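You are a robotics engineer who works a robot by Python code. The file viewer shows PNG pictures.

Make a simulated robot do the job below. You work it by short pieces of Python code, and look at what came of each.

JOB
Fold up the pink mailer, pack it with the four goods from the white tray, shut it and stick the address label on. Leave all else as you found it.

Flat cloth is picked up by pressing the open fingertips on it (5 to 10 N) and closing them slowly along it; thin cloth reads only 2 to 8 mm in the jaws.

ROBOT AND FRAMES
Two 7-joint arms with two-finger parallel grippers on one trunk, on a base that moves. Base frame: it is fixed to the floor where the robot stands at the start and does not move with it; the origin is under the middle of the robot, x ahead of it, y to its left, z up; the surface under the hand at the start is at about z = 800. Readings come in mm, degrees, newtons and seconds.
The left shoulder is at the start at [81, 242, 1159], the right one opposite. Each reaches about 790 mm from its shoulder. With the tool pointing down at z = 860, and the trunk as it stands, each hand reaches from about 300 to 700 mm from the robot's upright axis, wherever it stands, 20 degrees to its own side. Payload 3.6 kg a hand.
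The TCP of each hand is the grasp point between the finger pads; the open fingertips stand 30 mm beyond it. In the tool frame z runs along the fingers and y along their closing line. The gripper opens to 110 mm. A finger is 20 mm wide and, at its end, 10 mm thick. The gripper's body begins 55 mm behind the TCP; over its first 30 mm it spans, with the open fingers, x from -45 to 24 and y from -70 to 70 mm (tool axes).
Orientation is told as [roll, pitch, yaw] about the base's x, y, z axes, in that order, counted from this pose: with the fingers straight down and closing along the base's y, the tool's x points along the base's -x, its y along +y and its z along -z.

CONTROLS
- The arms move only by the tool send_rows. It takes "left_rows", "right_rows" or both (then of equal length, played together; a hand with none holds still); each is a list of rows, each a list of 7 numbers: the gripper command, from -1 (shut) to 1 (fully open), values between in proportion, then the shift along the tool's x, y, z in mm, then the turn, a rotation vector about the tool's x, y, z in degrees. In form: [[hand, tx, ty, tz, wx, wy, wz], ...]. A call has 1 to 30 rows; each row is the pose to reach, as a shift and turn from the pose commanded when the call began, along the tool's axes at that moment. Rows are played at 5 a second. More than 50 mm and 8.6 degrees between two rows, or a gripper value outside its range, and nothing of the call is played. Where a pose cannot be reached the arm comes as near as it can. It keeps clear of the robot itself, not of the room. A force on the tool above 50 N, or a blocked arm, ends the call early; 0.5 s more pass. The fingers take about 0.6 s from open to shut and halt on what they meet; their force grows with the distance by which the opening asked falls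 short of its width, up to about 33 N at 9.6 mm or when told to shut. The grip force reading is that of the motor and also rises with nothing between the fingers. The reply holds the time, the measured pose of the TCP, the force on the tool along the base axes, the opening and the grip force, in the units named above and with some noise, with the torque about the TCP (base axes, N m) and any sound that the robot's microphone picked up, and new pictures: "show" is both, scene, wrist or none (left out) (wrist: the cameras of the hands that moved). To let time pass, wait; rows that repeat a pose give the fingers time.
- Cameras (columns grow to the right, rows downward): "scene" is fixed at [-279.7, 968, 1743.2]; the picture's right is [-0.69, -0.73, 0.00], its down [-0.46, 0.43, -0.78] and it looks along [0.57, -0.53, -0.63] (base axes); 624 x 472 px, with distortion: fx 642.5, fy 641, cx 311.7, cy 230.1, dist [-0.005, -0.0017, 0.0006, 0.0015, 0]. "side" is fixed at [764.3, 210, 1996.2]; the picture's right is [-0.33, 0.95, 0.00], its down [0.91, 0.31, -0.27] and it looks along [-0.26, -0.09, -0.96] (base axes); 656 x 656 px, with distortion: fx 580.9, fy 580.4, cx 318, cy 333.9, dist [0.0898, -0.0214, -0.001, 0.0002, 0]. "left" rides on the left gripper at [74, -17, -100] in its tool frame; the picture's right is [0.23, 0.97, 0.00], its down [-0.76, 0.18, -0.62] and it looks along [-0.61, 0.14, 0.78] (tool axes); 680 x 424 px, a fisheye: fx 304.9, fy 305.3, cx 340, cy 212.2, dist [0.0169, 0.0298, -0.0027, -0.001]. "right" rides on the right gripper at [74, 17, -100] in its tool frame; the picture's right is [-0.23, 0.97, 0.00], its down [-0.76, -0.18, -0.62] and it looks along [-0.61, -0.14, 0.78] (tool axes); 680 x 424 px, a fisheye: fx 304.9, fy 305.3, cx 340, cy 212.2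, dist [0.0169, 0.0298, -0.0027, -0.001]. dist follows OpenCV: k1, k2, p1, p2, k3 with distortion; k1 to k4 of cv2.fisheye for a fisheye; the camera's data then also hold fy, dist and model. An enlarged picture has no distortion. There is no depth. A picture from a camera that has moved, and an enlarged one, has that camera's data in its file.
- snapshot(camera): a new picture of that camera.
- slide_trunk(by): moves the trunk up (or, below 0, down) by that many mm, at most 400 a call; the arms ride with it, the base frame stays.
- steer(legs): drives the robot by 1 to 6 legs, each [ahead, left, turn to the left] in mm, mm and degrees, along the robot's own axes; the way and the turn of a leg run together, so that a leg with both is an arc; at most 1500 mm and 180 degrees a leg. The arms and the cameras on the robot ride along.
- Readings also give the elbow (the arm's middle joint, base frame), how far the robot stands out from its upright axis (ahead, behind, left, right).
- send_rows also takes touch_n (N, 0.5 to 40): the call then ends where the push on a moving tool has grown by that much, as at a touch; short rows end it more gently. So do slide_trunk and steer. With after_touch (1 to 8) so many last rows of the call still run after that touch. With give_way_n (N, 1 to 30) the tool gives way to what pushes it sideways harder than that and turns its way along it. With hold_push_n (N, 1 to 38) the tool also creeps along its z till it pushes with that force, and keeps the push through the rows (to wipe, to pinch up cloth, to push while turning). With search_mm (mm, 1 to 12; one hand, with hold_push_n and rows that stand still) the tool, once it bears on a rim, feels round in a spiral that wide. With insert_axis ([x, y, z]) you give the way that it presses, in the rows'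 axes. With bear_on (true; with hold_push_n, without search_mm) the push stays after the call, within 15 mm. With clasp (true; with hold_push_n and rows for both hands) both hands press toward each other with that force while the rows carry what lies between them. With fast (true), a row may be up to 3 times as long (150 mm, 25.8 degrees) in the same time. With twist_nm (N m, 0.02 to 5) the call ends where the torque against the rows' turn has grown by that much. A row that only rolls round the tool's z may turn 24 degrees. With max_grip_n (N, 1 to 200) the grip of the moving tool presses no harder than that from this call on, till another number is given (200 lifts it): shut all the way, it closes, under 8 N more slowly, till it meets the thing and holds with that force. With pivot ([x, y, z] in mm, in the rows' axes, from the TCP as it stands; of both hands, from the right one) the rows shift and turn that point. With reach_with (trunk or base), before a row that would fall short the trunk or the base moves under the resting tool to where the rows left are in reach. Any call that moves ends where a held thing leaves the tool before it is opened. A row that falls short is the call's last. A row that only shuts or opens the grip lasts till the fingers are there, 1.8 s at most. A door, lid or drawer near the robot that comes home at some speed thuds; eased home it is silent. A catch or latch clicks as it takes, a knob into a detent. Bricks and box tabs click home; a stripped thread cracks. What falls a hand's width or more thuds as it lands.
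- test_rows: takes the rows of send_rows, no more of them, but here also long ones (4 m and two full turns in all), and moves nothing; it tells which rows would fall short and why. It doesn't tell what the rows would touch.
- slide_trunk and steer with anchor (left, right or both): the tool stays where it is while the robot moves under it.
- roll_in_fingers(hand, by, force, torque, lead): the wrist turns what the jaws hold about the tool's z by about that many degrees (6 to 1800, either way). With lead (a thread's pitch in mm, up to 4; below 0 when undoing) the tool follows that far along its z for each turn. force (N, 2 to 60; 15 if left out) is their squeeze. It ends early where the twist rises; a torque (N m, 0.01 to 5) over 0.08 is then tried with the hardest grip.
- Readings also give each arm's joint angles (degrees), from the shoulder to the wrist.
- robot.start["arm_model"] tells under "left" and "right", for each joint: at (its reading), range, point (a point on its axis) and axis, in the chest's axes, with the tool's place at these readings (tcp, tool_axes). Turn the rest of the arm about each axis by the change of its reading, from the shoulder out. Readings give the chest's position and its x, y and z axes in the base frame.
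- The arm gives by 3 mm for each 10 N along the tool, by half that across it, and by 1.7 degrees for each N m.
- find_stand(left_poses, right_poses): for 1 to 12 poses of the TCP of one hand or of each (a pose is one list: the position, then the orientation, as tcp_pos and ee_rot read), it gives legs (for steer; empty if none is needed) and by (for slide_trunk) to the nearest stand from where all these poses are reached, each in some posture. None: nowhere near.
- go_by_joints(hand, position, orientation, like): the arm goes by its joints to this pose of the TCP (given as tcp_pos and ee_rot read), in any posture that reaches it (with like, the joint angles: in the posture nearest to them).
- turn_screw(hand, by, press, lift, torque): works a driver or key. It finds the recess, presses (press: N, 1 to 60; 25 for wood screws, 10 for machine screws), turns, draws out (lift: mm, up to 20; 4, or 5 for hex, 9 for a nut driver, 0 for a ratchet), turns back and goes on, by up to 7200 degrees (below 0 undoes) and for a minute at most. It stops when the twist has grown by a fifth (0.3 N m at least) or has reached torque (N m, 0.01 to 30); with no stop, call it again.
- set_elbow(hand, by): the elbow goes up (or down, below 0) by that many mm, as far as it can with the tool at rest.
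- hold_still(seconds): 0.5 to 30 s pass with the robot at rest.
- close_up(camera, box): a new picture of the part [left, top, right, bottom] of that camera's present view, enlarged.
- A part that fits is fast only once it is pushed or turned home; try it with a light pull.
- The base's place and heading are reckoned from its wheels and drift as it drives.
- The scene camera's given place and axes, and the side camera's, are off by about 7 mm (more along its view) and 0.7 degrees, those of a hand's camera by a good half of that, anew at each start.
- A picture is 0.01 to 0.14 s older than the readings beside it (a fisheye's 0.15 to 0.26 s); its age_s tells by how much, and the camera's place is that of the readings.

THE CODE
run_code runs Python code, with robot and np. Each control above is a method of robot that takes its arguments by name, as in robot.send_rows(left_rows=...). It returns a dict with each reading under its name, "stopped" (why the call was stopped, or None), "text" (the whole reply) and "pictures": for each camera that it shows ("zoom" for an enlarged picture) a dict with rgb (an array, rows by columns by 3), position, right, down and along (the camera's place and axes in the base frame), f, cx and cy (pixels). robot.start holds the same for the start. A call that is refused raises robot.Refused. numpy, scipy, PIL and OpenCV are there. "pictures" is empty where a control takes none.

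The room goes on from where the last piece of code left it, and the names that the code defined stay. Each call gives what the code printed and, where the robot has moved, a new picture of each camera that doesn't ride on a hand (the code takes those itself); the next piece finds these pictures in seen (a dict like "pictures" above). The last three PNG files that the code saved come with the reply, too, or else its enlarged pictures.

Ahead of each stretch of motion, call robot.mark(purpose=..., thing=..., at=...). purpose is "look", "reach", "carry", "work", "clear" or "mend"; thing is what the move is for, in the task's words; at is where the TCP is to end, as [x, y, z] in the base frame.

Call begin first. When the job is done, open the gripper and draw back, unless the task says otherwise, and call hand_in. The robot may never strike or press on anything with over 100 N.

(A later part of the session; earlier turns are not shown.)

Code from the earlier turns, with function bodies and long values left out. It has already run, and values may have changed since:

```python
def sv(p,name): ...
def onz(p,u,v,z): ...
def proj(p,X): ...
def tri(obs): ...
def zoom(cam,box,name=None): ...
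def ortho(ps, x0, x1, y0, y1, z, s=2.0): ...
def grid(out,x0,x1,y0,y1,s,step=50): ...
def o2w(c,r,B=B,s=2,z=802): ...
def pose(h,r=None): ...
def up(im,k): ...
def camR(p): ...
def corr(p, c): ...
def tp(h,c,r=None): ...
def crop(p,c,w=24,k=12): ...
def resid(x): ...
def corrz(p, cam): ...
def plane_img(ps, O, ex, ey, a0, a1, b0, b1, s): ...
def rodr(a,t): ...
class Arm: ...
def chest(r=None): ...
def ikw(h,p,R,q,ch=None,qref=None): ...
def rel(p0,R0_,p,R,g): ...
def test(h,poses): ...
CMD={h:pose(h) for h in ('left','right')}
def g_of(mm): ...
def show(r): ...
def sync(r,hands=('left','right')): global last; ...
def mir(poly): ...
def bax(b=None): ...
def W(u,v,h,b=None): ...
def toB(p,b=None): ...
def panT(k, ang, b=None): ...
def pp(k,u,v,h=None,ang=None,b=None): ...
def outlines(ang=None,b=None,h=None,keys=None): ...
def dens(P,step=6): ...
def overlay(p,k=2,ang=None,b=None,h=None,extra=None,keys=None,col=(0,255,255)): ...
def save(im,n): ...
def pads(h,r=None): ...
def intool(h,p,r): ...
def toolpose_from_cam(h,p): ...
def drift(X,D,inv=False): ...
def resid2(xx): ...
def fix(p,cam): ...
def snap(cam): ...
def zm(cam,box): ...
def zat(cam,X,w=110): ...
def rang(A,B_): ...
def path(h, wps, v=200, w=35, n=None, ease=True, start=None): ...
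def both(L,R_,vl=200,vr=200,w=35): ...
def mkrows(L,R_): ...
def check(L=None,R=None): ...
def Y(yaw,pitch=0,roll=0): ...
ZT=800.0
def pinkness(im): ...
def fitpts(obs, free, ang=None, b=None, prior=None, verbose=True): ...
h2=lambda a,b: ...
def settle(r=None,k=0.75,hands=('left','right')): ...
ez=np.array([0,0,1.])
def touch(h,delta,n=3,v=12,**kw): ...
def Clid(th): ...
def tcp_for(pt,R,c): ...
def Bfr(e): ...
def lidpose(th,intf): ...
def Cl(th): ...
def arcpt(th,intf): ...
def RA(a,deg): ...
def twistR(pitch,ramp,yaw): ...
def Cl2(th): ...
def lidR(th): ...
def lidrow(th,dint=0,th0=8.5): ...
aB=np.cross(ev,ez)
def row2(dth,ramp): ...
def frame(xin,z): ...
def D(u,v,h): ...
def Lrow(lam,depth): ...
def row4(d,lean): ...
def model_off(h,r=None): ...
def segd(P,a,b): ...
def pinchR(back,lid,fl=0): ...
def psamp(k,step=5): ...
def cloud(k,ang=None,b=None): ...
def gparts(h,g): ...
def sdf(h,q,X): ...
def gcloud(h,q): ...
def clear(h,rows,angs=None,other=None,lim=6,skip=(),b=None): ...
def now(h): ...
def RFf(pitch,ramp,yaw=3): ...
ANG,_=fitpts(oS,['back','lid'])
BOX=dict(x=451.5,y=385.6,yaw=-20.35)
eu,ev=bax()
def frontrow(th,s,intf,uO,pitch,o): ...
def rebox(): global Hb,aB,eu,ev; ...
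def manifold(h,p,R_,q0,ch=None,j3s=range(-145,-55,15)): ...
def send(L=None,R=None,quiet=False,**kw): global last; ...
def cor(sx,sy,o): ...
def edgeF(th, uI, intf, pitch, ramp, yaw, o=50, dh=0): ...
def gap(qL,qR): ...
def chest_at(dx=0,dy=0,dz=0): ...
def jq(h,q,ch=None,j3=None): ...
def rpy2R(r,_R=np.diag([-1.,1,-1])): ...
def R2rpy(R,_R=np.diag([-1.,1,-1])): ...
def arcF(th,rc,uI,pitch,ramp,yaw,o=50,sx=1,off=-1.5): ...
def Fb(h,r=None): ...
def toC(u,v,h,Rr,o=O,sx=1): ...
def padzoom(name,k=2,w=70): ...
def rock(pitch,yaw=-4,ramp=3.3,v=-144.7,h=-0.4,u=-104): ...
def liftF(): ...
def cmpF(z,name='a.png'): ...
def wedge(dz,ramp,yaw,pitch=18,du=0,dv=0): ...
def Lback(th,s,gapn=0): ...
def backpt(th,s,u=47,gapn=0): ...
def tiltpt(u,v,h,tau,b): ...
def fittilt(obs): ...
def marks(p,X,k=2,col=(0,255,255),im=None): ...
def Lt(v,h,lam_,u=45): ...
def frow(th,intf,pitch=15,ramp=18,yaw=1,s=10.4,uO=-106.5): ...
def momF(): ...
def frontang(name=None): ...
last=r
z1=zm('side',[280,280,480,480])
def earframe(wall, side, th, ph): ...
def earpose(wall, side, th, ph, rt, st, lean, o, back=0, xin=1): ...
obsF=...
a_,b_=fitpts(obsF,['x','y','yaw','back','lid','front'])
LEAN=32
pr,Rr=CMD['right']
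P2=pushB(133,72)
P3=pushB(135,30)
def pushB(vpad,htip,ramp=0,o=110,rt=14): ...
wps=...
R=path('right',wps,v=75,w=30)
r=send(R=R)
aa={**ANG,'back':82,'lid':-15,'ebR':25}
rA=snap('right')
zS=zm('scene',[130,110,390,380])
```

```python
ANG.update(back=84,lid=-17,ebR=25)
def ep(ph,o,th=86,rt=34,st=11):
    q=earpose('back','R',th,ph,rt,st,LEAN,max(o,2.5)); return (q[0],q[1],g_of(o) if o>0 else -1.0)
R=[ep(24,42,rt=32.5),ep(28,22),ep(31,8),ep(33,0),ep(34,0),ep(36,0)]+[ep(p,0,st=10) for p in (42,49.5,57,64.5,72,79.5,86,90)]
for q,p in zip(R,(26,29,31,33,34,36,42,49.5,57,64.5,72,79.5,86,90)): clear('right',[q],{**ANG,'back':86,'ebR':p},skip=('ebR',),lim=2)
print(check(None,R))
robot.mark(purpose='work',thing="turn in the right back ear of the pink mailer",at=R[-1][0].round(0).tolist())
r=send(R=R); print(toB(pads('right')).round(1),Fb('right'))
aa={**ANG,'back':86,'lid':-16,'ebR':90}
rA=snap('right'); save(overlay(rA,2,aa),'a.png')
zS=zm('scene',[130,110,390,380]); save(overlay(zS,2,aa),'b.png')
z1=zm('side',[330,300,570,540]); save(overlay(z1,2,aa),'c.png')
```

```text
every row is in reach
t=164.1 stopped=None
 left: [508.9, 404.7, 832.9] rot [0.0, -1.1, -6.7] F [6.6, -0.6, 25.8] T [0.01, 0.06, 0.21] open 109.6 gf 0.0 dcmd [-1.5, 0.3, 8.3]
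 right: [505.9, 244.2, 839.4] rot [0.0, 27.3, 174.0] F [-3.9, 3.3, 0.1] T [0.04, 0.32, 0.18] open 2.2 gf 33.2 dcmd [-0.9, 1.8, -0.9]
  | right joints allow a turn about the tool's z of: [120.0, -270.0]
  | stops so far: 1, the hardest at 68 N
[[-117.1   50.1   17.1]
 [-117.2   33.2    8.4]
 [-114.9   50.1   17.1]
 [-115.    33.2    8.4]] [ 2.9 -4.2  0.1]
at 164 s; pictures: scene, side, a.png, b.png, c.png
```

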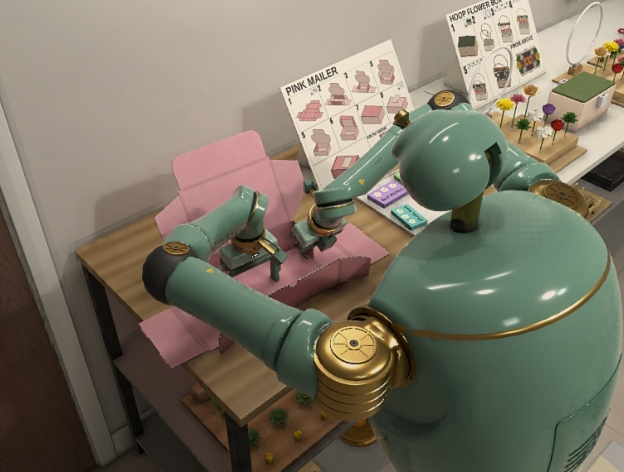

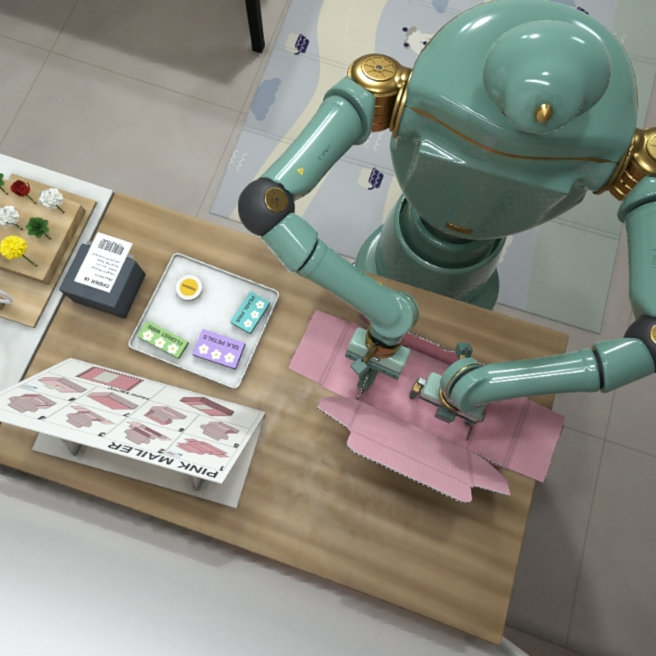

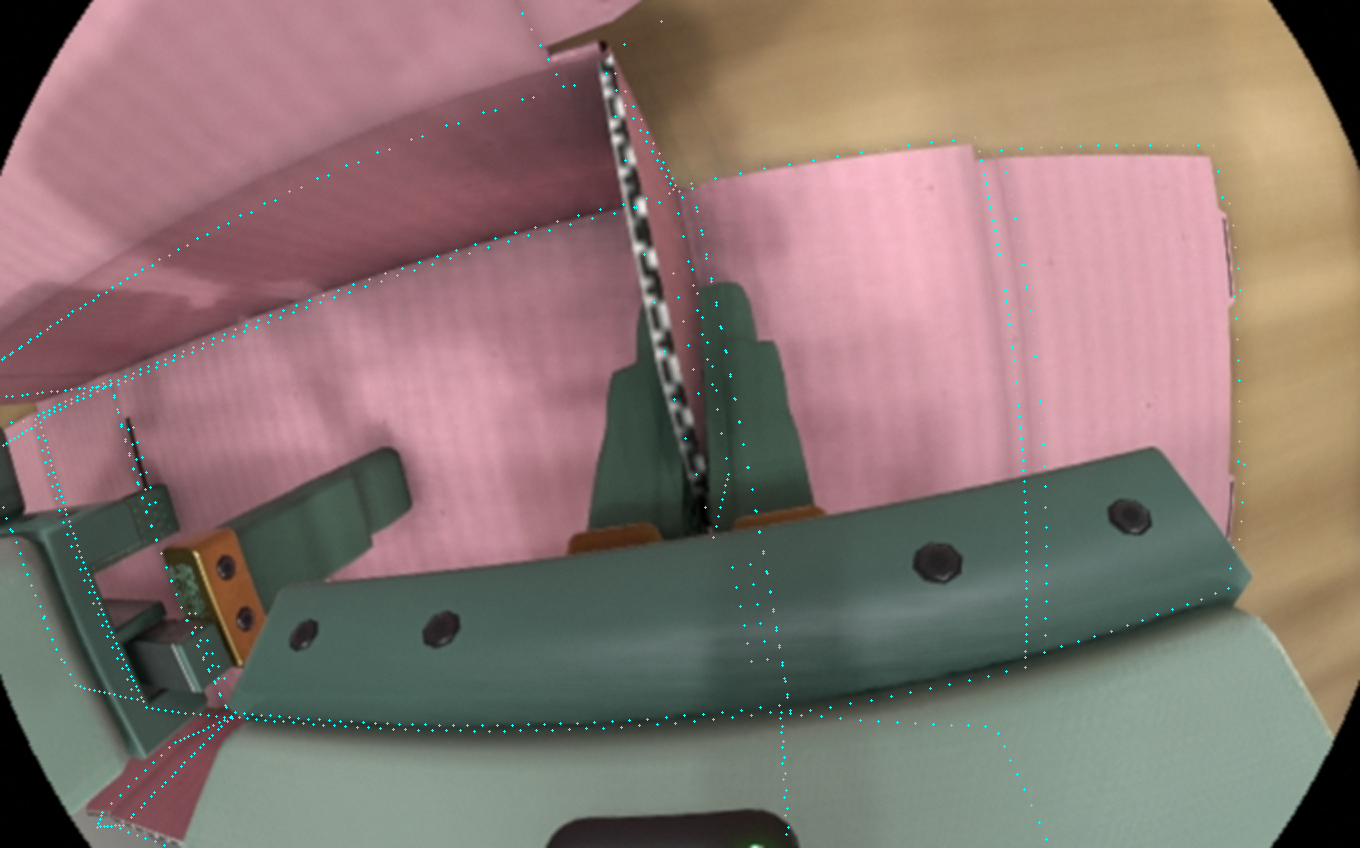

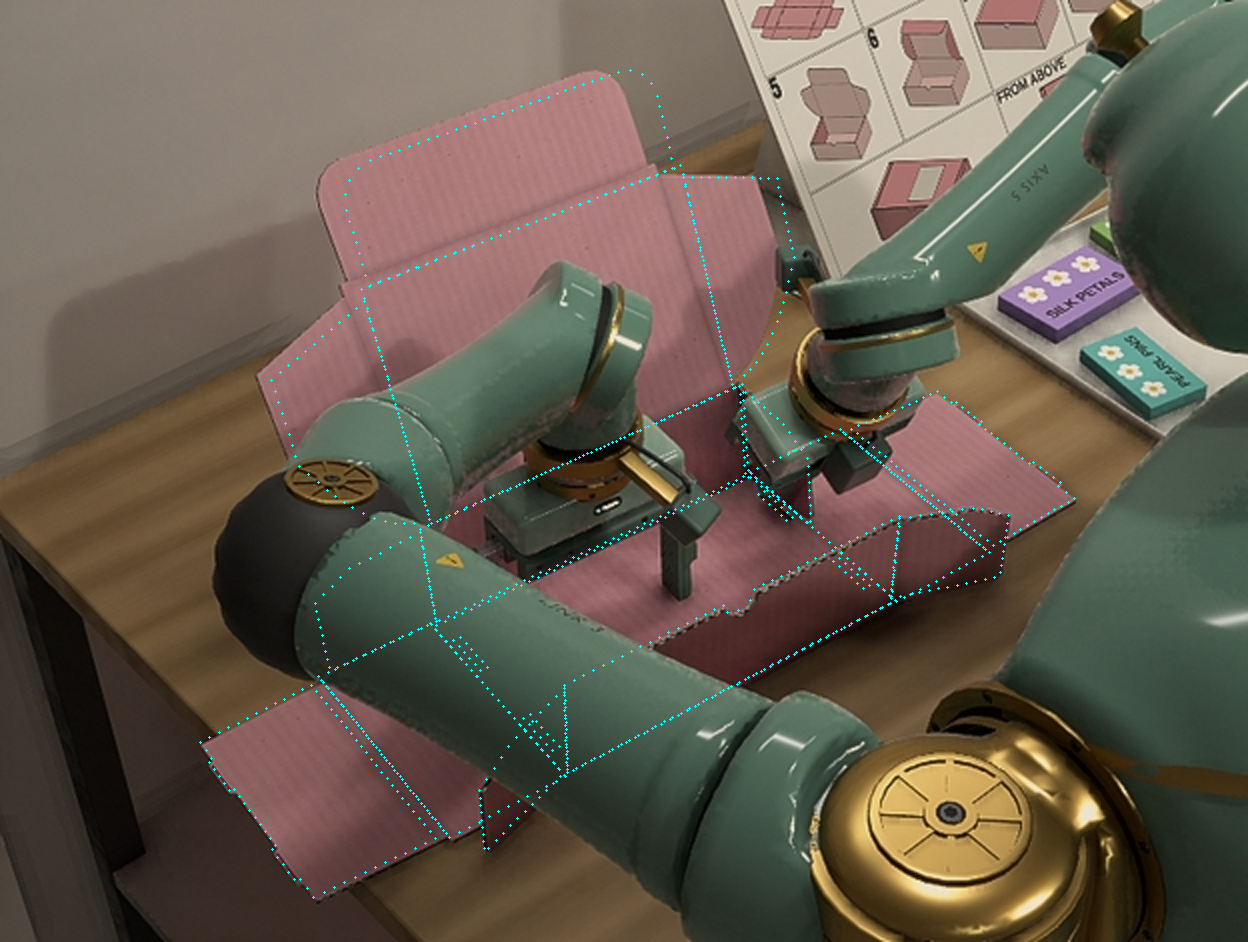

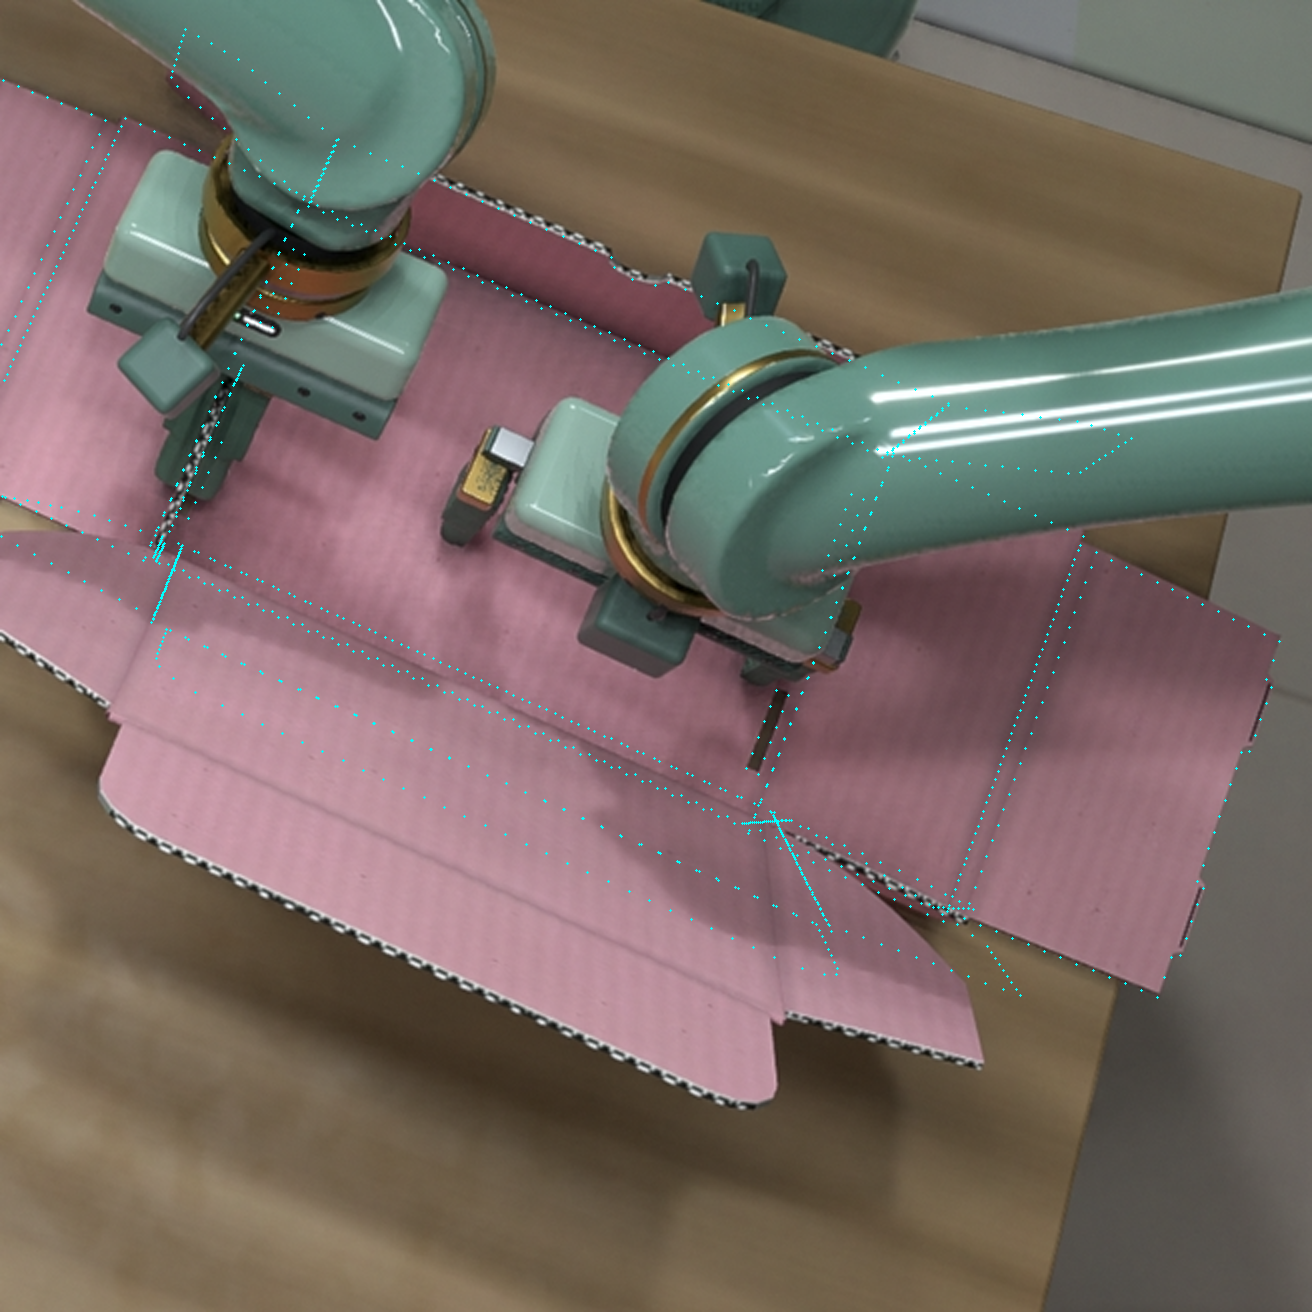

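```python
obsF=[(z1,h2(767,730),'base',(113.9,40.3,2)),(z1,h2(1279,637),'inL',(275.3,-70.4,3)),(z1,h2(1160,991),'inL',(275.3,70.4,3)),(zS,h2(1076,500),'inR',(-275.3,-70.4,3)),(zS,h2(200,744),'inL',(275.3,70.4,3)),
 (z1,h2(110,718),'lid',(-110,301.5,1.5)),(z1,h2(783,1022),'lid',(110,301.5,1.5)),(z1,h2(981,1064),'flL',(175.5,271,1.5)),(z1,h2(966,918),'ebL',(189.5,133.2,1.5)),(rA,h2(604,44),'back',(-117.5,151.3,1.5)),(rA,h2(972,145),'outR',(-196,77.5,3)),(rA,h2(1210,157),'inR',(-275.3,70.4,3)),(z1,h2(608,250),'front',(-11,-151.3,1.5)),(zS,h2(257,375),'flL',(175.5,271,1.5))]
a_,b_=fitpts(obsF,['x','y','yaw','back','lid','front','ebL']); BOX.update(b_); ANG.update(a_); ANG['ebR']=90; rebox()
```

```text
{'x': 488.4, 'y': 362.6, 'yaw': -6.0, 'back': 82.7, 'lid': -23.3, 'front': 86.7, 'ebL': -0.8} res mm [1.1 0.6 0.6 0.6 0.9 1.3 0.9 1.8 1.1 1.5 1.6 2.7 1.9 1.4]
at 164 s; pictures: none, as the robot has not moved
```

```python
pr,Rr=CMD['right']; Hh=W(0,76.3,1.5)
def aboutH(a,d=(0,0,0)): Q=RA(aB,a); return (Hh+Q@(pr-Hh)+D(*d),Q@Rr,-1.0)
R=[aboutH(2.3,(0.5,-0.7,0)),aboutH(4.6,(1.2,-1.5,0))]
robot.mark(purpose='work',thing="hold the pink mailer's back wall upright and its floor down",at=R[-1][0].round(0).tolist())
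r=send(R=R); print(toB(pads('right')).round(1),Fb('right'),last['right_joint angles'])
pr,Rr=CMD['right']; ax=(Rr.T@np.array([0,0,-1.])).tolist()
try:
    r=robot.send_rows(**mkrows(None,[(pr-ev*d,Rr,-1.0) for d in (0,0.5,1,1.5,2,2)]),hold_push_n=20,bear_on=True,insert_axis=ax); last=r; show(r)
    print(toB(pads('right')).round(1),Fb('right'),Fb('left'))
except robot.Refused as e: print('refused',e)
```

```text
t=165.0 stopped=None
 left: [508.9, 404.7, 832.9] rot [0.0, -1.0, -6.8] F [6.0, 1.1, 26.9] T [-0.04, 0.06, 0.19] open 109.6 gf 0.0 dcmd [-1.5, 0.3, 8.3]
 right: [503.8, 244.2, 836.3] rot [-0.1, 32.4, 173.7] F [0.6, -1.9, -0.1] T [-0.08, 0.25, -0.11] open 2.2 gf 32.9 dcmd [1.3, 0.1, -0.3]
  | right joints allow a turn about the tool's z of: [110.0, -280.0]
  | stops so far: 1, the hardest at 68 N
[[-117.3   51.8   16.1]
 [-117.2   35.8    5.9]
 [-115.1   51.8   16.1]
 [-115.    35.8    5.9]] [-1.8  0.8 -0.1] [116.4, 21.2, -121.1, 111.4, -147.7, 80.3, 86.5]
t=166.3 stopped=None
 left: [508.9, 404.7, 832.9] rot [0.0, -1.0, -6.8] F [8.5, 0.2, 27.5] T [0.06, -0.04, 0.27] open 109.6 gf 0.0 dcmd [-1.5, 0.3, 8.3]
 right: [501.8, 245.2, 833.5] rot [-0.1, 35.1, 173.5] F [0.9, -4.0, 19.0] T [-0.34, -0.74, -0.21] open 2.2 gf 33.5 dcmd [-0.7, 1.1, -3.1]
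  | right joints allow a turn about the tool's z of: [100.0, -280.0]
  | stops so far: 1, the hardest at 68 N
[[-116.6   50.6   14.4]
 [-116.4   35.1    3.5]
 [-114.4   50.7   14.4]
 [-114.2   35.1    3.5]] [-3.9  1.3 19. ] [ 1.1  8.4 27.5]
at 166 s; pictures: scene, side
```

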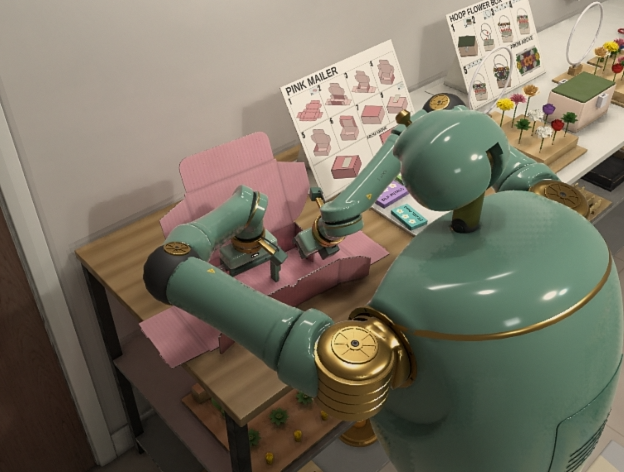

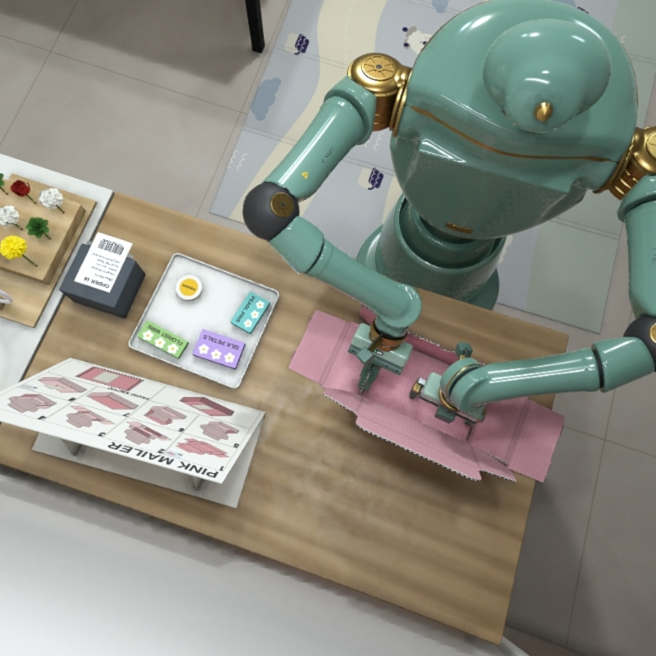

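```python
CMD['right']=(pr-2*ev-ez*9.5,Rr)
z1=zm('side',[330,300,570,540]); aa={**ANG,'back':90,'lid':-21}; save(overlay(z1,2,aa),'a.png')
rA=snap('right'); save(overlay(rA,2,aa),'b.png')
lA=snap('left'); save(overlay(lA,2,aa),'c.png')
```

```text
at 166 s; pictures: a.png, b.png, c.png
```

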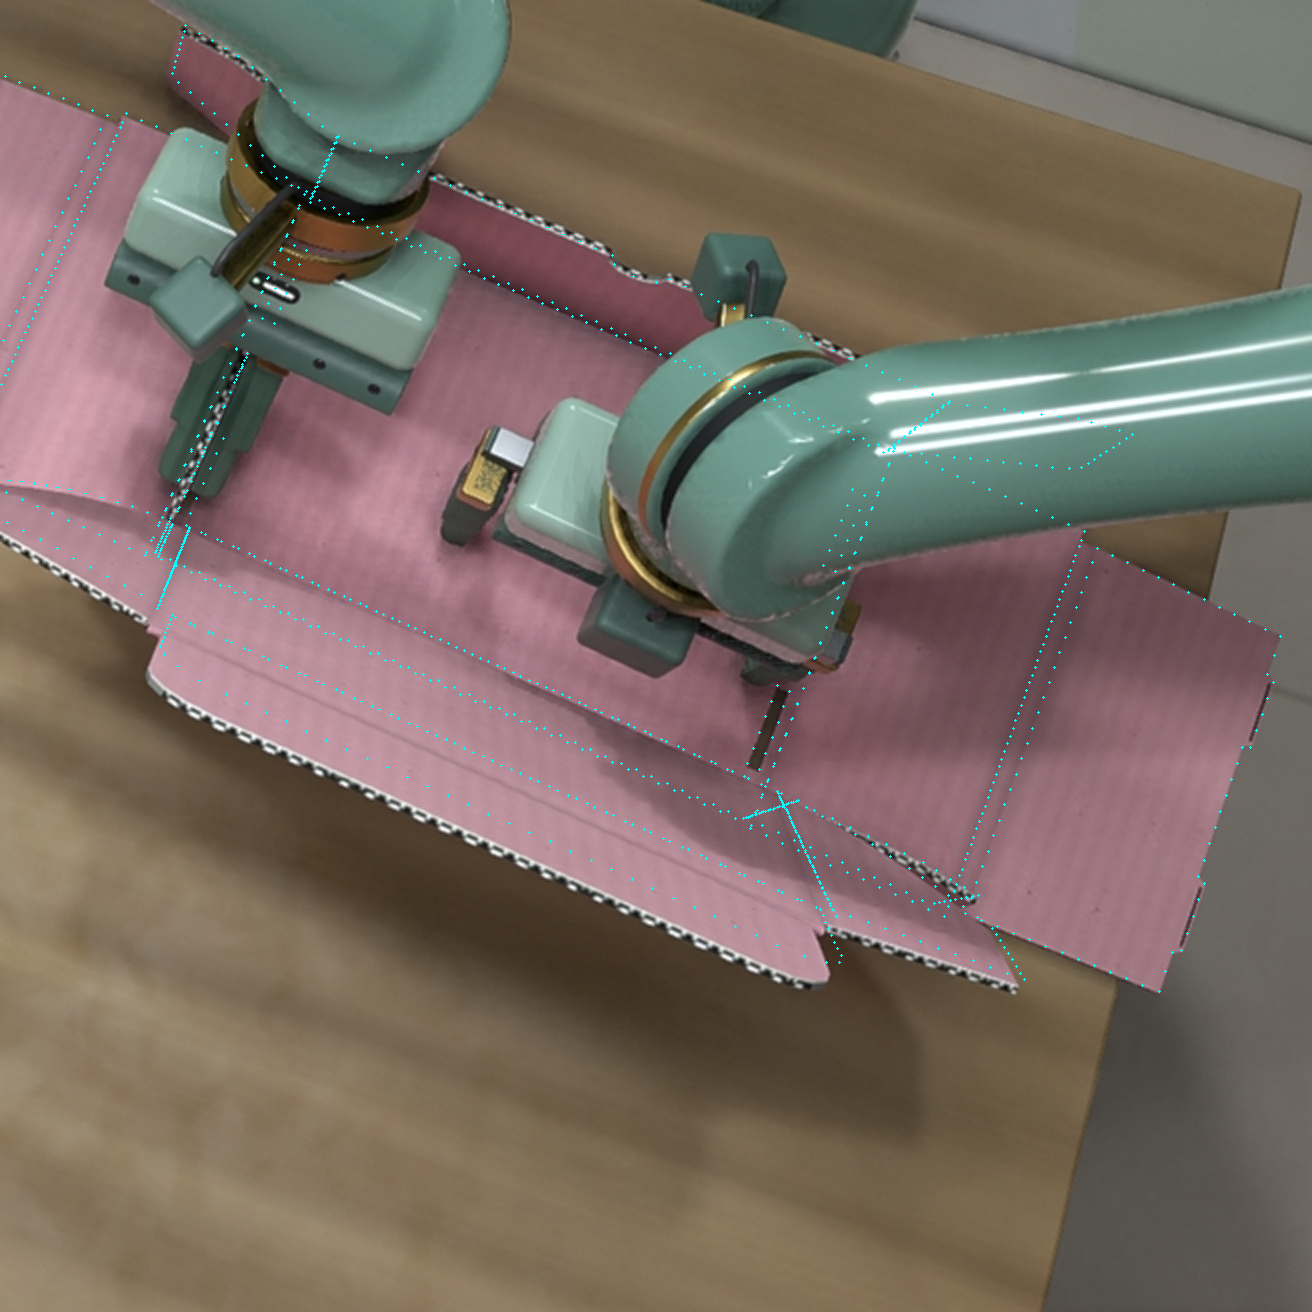

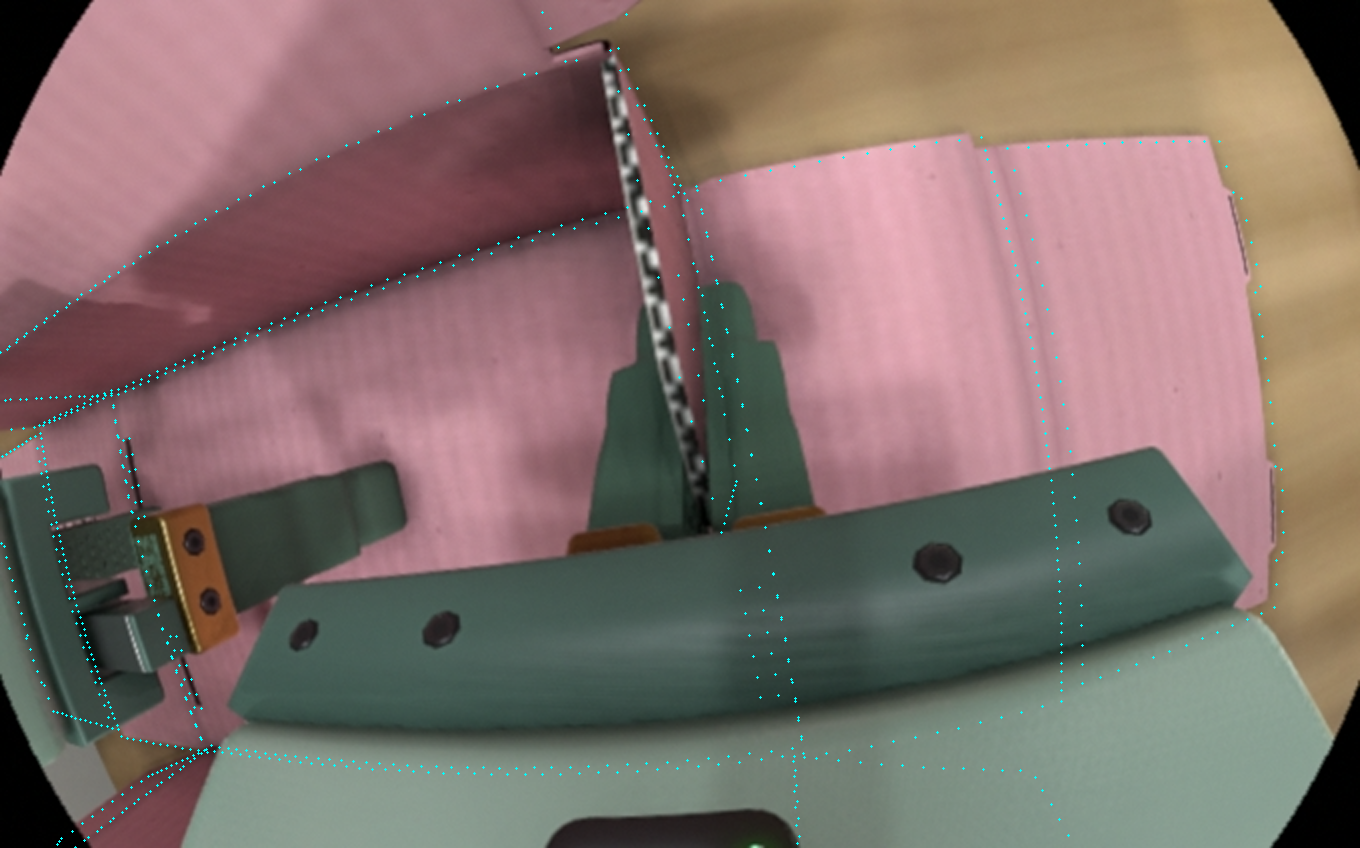

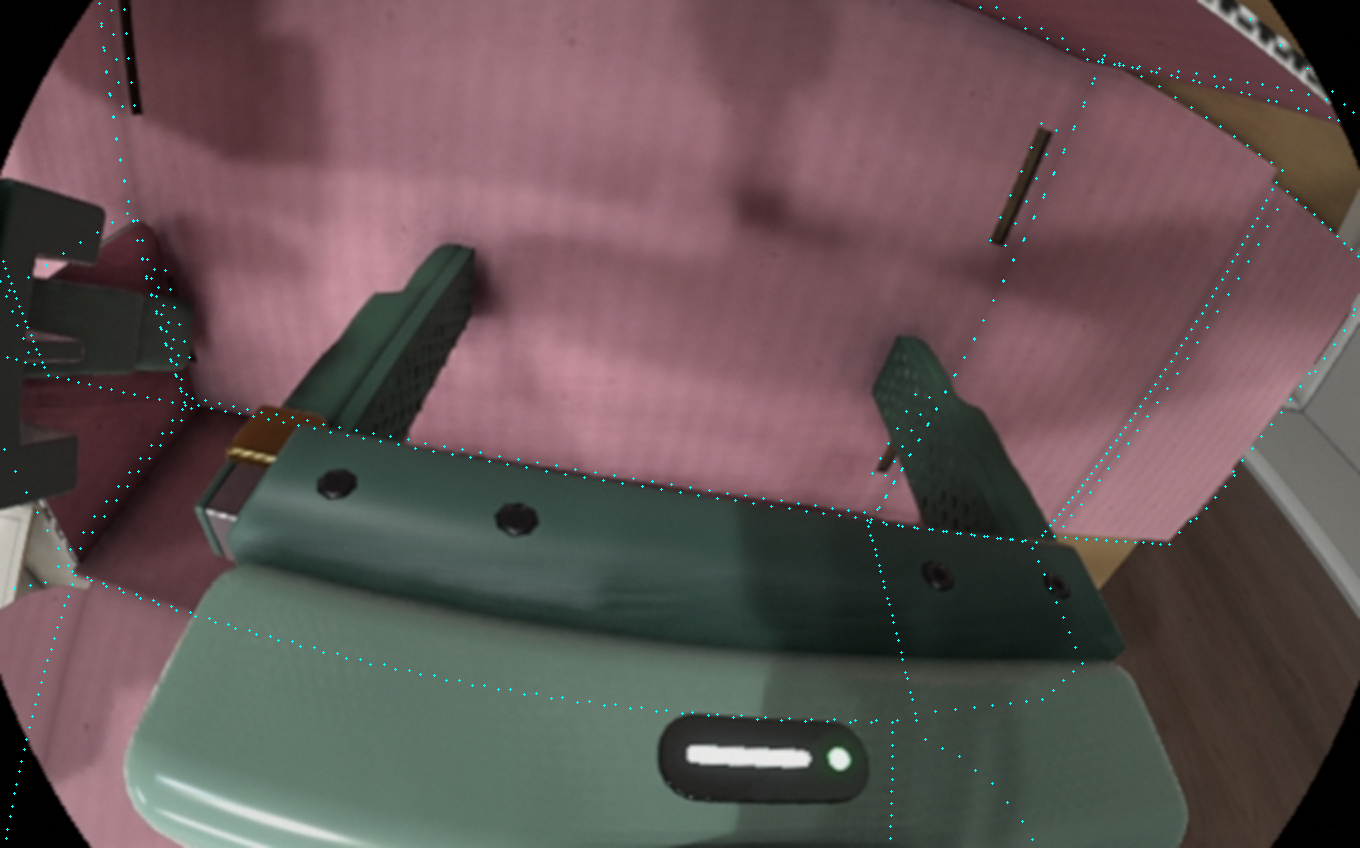

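```python
ANG.update(back=89.5,lid=-22.5,ebL=-1)
CMD['left']=(pose('left')[0]+np.array([-6.8,0,-12]),CMD['left'][1])
def Lor(lam_,roll=0): return RA(ev,roll)@RA(aB,lam_)@Y(BOX['yaw'])
def Lp(u,v,h,lam_=0,o=110,roll=0):
    # centre of the left hand's right fingertip
    R_=Lor(lam_,roll); return (tcp_for(W(u,v,h),R_,(0,-o/2-5,30)),R_,g_of(o))
c0=toB(tp('left',(0,-60,30))); print(c0)
L=path('left',[Lp(c0[0],c0[1]-2,8),Lp(c0[0]+25,c0[1]-2,13,1),Lp(150,22,13,7),Lp(207,55,13,11),Lp(209,88,12,12)],v=190,w=35)
clear('left',L,other=now('right'),lim=4); print(len(L),check(L,None))
robot.mark(purpose='reach',thing="left back ear of the pink mailer",at=L[-1][0].round(0).tolist())
r=send(L=L); settle(k=0.9,hands=('left',)); print(toB(tp('left',(0,-60,30))).round(1),Fb('right'))
z1=zm('side',[330,300,570,540]); save(overlay(z1,2),'a.png')
lA=snap('left'); save(overlay(lA,2),'c.png')
```

```text
[-15.94736271  15.65044284   2.90456915]
0 base:tip+=2
9 left hand would fall short: row 9 (row 9: joint 7 at its end (1 is at the shoulder); short by 8.0 mm and 0.0 degrees; another posture of the arm reaches the last pose; with reach_with the robot looks for a place from which the rows are in reach)
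t=169.3 stopped=None
 left: [592.9, 624.3, 840.9] rot [0.0, -11.1, -6.6] F [0.4, -0.4, 0.0] T [0.02, 0.02, 0.01] open 109.9 gf 0.1 dcmd [-5.1, 2.8, -0.4]
 right: [501.9, 245.4, 833.6] rot [-0.2, 34.9, 173.5] F [-1.7, -4.0, 18.9] T [-0.35, -0.76, -0.2] open 2.2 gf 33.2 dcmd [1.4, 1.1, 6.5]
  | left hand out of reach, approached as far as the arm can: row 9 (row 9: joint 7 at its end (1 is at the shoulder); short by 9.0 mm and 0.0 degrees)
  | left joints allow a turn about the tool's z of: [0.0, -340.0]
  | stops so far: 1, the hardest at 68 N
[211.2  81.6  11.5] [-4.2 -1.3 18.9]
at 169 s; pictures: scene, side, a.png, c.png
```

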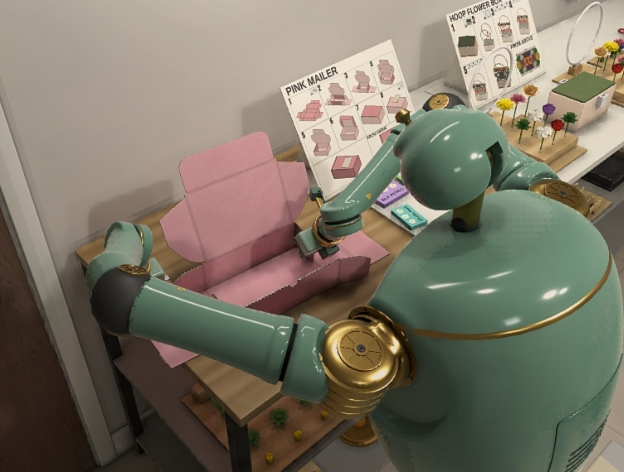

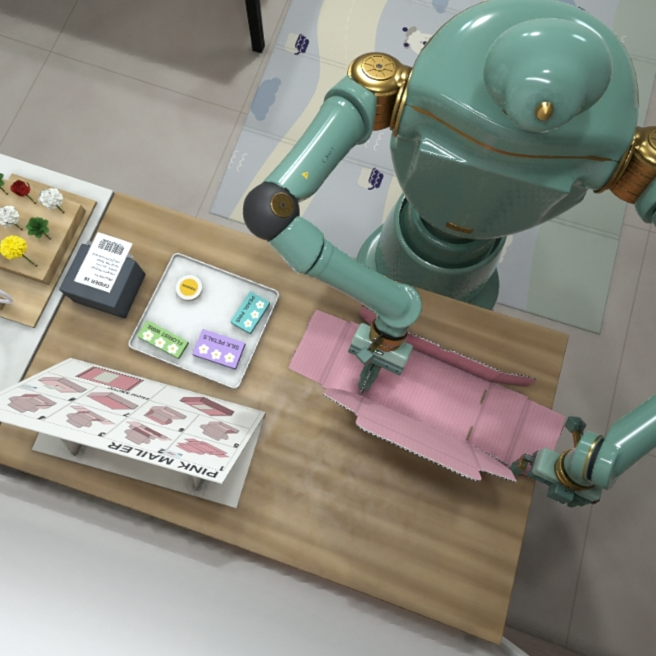

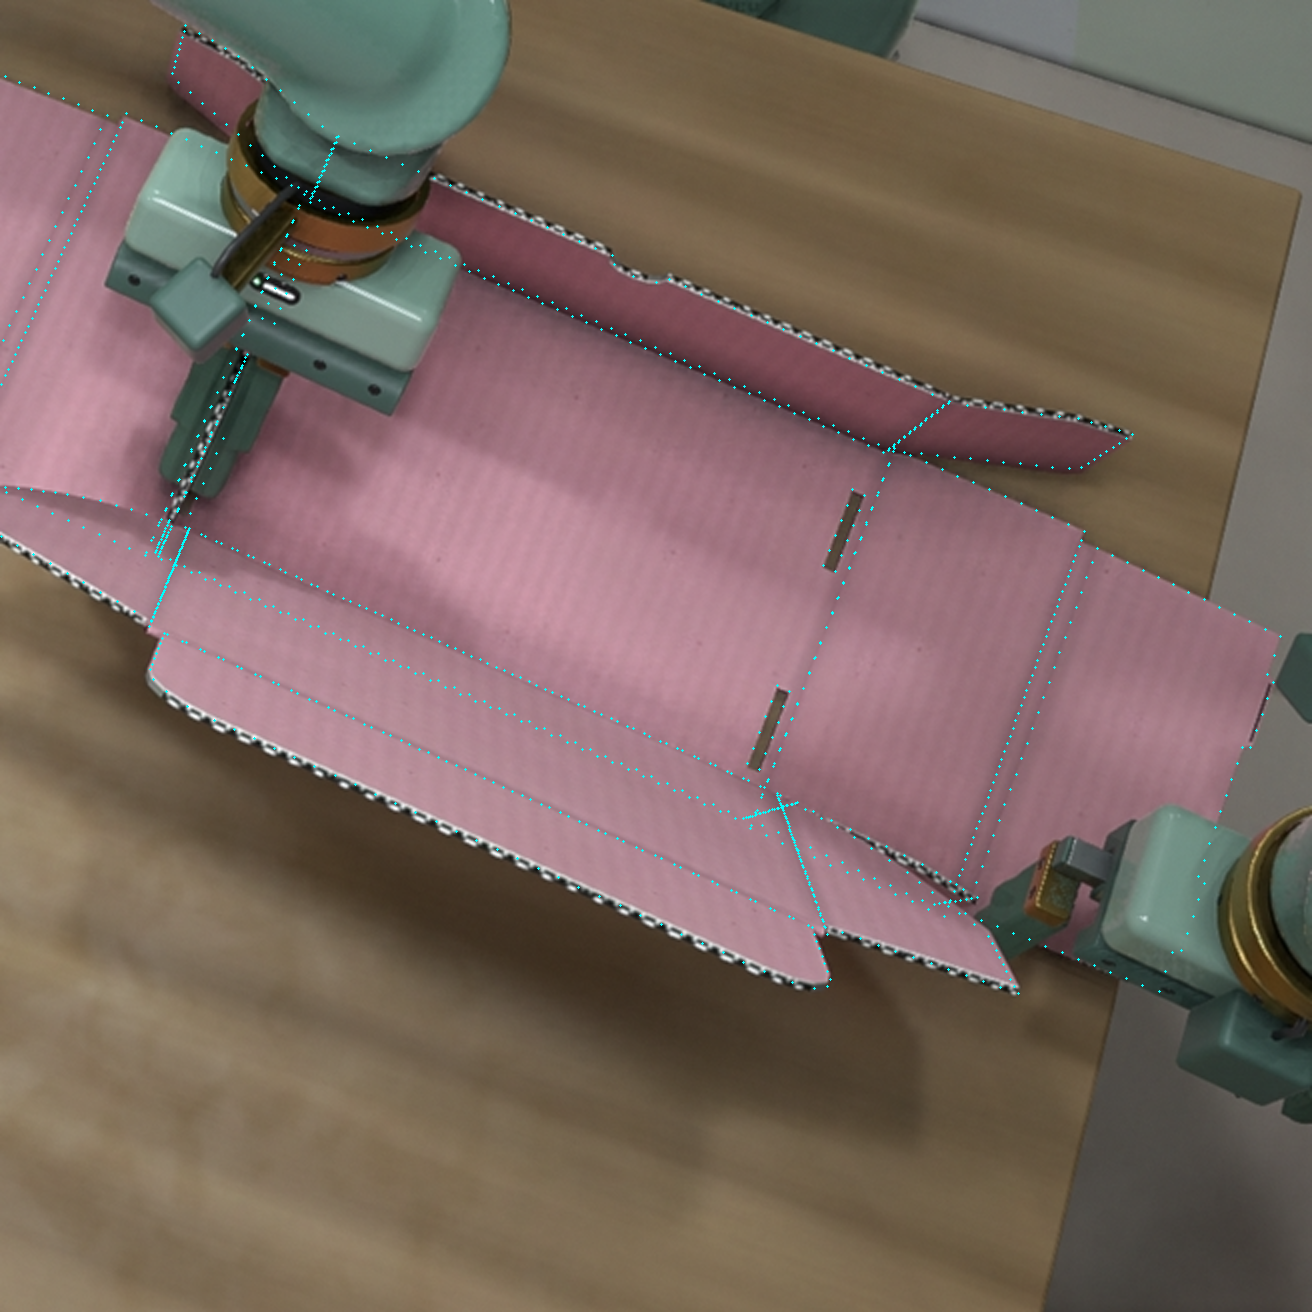

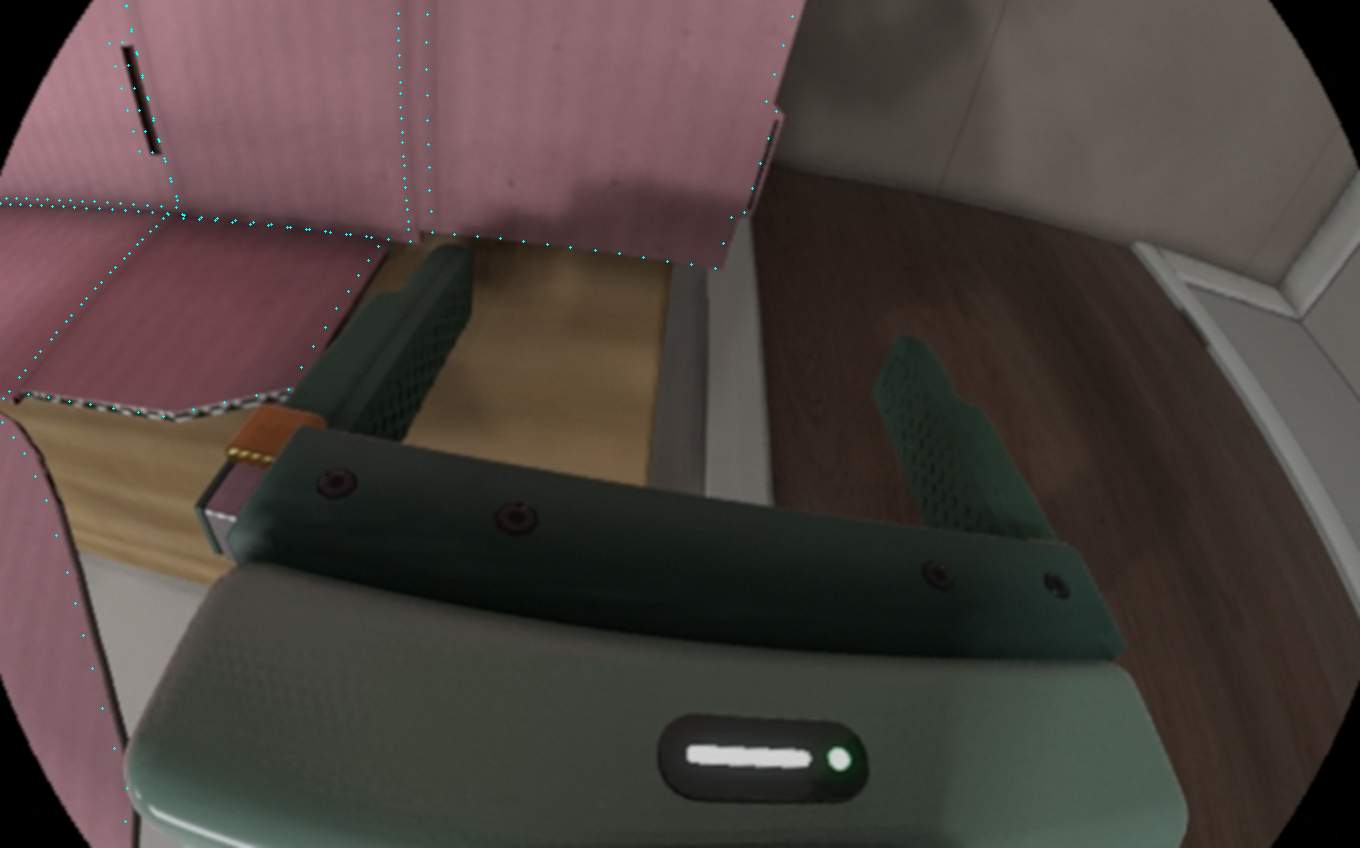

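```python
def Lor(lam_,yaw=0,roll=0): return RA(ez,yaw)@RA(ev,roll)@RA(aB,lam_)@Y(BOX['yaw'])
def Lp(u,v,h,lam_=0,yaw=0,o=110,roll=0):
    R_=Lor(lam_,yaw,roll); return (tcp_for(W(u,v,h),R_,(0,-o/2-5,30)),R_,g_of(o))
def fingerpts(sy,o,both_=False):
    P=[]
    for z in np.arange(30,-45,-4.):
        t=10 if z>8 else 13.4
        for x in (-10,10):
            for y in ((-o/2-t,o/2+t) if both_ else (sy*o/2,sy*(o/2+t))): P.append((x,y,z))
    return np.array(P)
def earpush(wall,side,th,ph,R_,o,sy,rc=55,htip=11,gap_=0,both_=False):
    o_,a,e,t=earframe(wall,side,th,ph); c=np.array([0,0 if both_ else sy*(o/2+5),30.])
    P=(fingerpts(sy,o,both_)-c)@R_.T; P=P[P[:,2]+htip<64]; k=np.argmax(P@t-1e-3*P[:,2])
    X=o_+e*rc-t*(1.5+gap_)-P[k]; X=X+a*((ZT+htip-X[2])/a[2])
    return (tcp_for(X,R_,c),R_,g_of(o))
def okay(L=None,R=None):
    s=check(L,R); 
    if s!='every row is in reach': print(s)
    return s=='every row is in reach'
Rb=Lor(12,20)
pre=[Lp(206,101,12,12,20),earpush('back','L',89.5,0,Rb,110,-1,57,12,5)]
phs=[0,12,26,42,58,74,90,106,122,137,150,158]
sw=[earpush('back','L',89.5,p,Rb,110,-1,55,12) for p in phs]
for p,q in zip(phs,sw): print(p,toB(q[0]+q[1]@[0,-60,30]).round(0),end=' '); clear('left',[q],{**ANG,'ebL':p},other=now('right'),skip=('ebL',),lim=5); print()
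L=path('left',pre,v=80); clear('left',L,lim=5); print(okay(L+sw))
```

```text
0 [175.  99.  12.] 0 flL:blk-=-0

12 [174.  88.  12.] 
26 [183.  71.  12.] 
42 [174.  58.  12.] 
58 [163.  47.  12.] 
74 [149.  41.  12.] 
90 [134.  38.  12.] 
106 [119.  40.  12.] 
122 [96. 22. 12.] 
137 [85. 31. 12.] 
150 [72. 37. 12.] 
158 [68. 44. 12.] 
2 ebL:fin-=3
3 ebL:fin-=4
4 ebL:fin-=3
5 ebL:fin-=3 flL:blk-=1
True
at 169 s; pictures: scene, side
```

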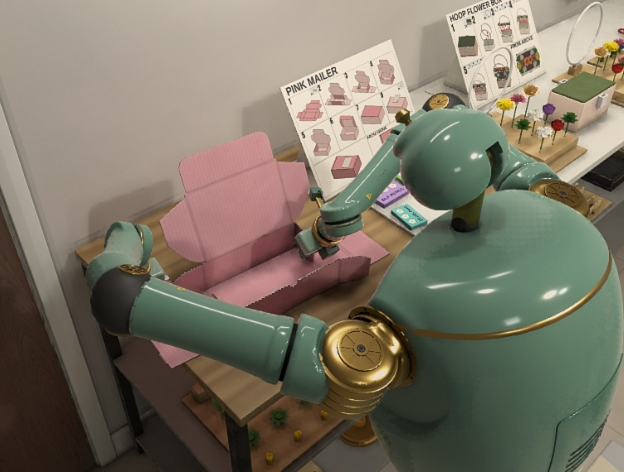

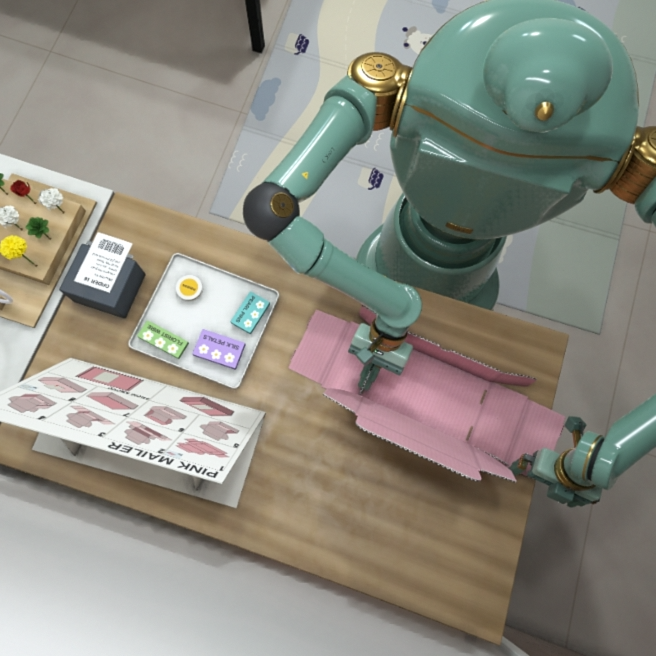

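```python
def earpush(wall,side,th,ph,R_,o,sy,rc=55,htip=11,gap_=0,both_=False):
    o_,a,e,t=earframe(wall,side,th,ph); c=np.array([0,0 if both_ else sy*(o/2+5),30.])
    P=(fingerpts(sy,o,both_)-c)@R_.T; P=P[P[:,2]+htip<64]
    X=o_+e*rc-t*(1.5+gap_+(P@t).max()); X=X+a*((ZT+htip-X[2])/a[2])
    return (tcp_for(X,R_,c),R_,g_of(o))
Rb=Lor(0,25)
pre=[Lp(209,95,11,3,22),earpush('back','L',89.5,0,Rb,110,-1,80,10,6),earpush('back','L',89.5,0,Rb,110,-1,59,10,5)]
phs=[0,10,24,40,57,74,91,108,124,138,150,158,160]; rcs=[59,58,56,54,52,52,52,52,52,52,52,52,52]
sw=[earpush('back','L',89.5,p,Rb,110,-1,rc,10) for p,rc in zip(phs,rcs)]
for p,q in zip(phs,sw): print(p,toB(q[0]+q[1]@[0,-60,30]).round(0),end=' '); clear('left',[q],{**ANG,'ebL':p},other=now('right'),skip=('ebL',),lim=5); print()
L=path('left',pre[:1],v=80,w=35); clear('left',L,lim=5)
if okay(L+pre[1:]+sw):
    robot.mark(purpose='reach',thing="left back ear of the pink mailer",at=pre[-1][0].round(0).tolist())
    r=send(L=L); settle(k=0.9,hands=('left',)); print(toB(tp('left',(0,-60,30))).round(1),last['left_joint angles'])
```

```text
0 [176.  90.  10.] 0 flL:blk-=5

10 [177.  79.  10.] 
24 [174.  65.  10.] 
40 [168.  52.  10.] 
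57 [158.  41.  10.] 
74 [146.  30.  10.] 
91 [130.  24.  10.] 
108 [112.  24.  10.] 
124 [98. 27. 10.] 
138 [88. 32. 10.] 
150 [79. 38. 10.] 
158 [75. 44. 10.] 
160 [74. 45. 10.] 
t=170.8 stopped=None
 left: [586.1, 614.7, 839.4] rot [0.3, -2.9, 16.0] F [-0.4, 0.5, -0.3] T [0.01, 0.0, -0.02] open 109.9 gf 0.1 dcmd [-0.7, -3.0, -1.6]
 right: [501.9, 245.4, 833.5] rot [-0.2, 34.9, 173.5] F [-0.9, -5.0, 20.4] T [-0.38, -0.81, -0.18] open 2.2 gf 32.8 dcmd [1.4, 1.1, 6.4]
  | left joints allow a turn about the tool's z of: [10.0, -330.0]
  | stops so far: 1, the hardest at 68 N
[206.1  94.5   9.1] [119.0, 32.2, -128.0, 71.9, -91.3, 75.5, -153.4]
at 171 s; pictures: scene, side
```

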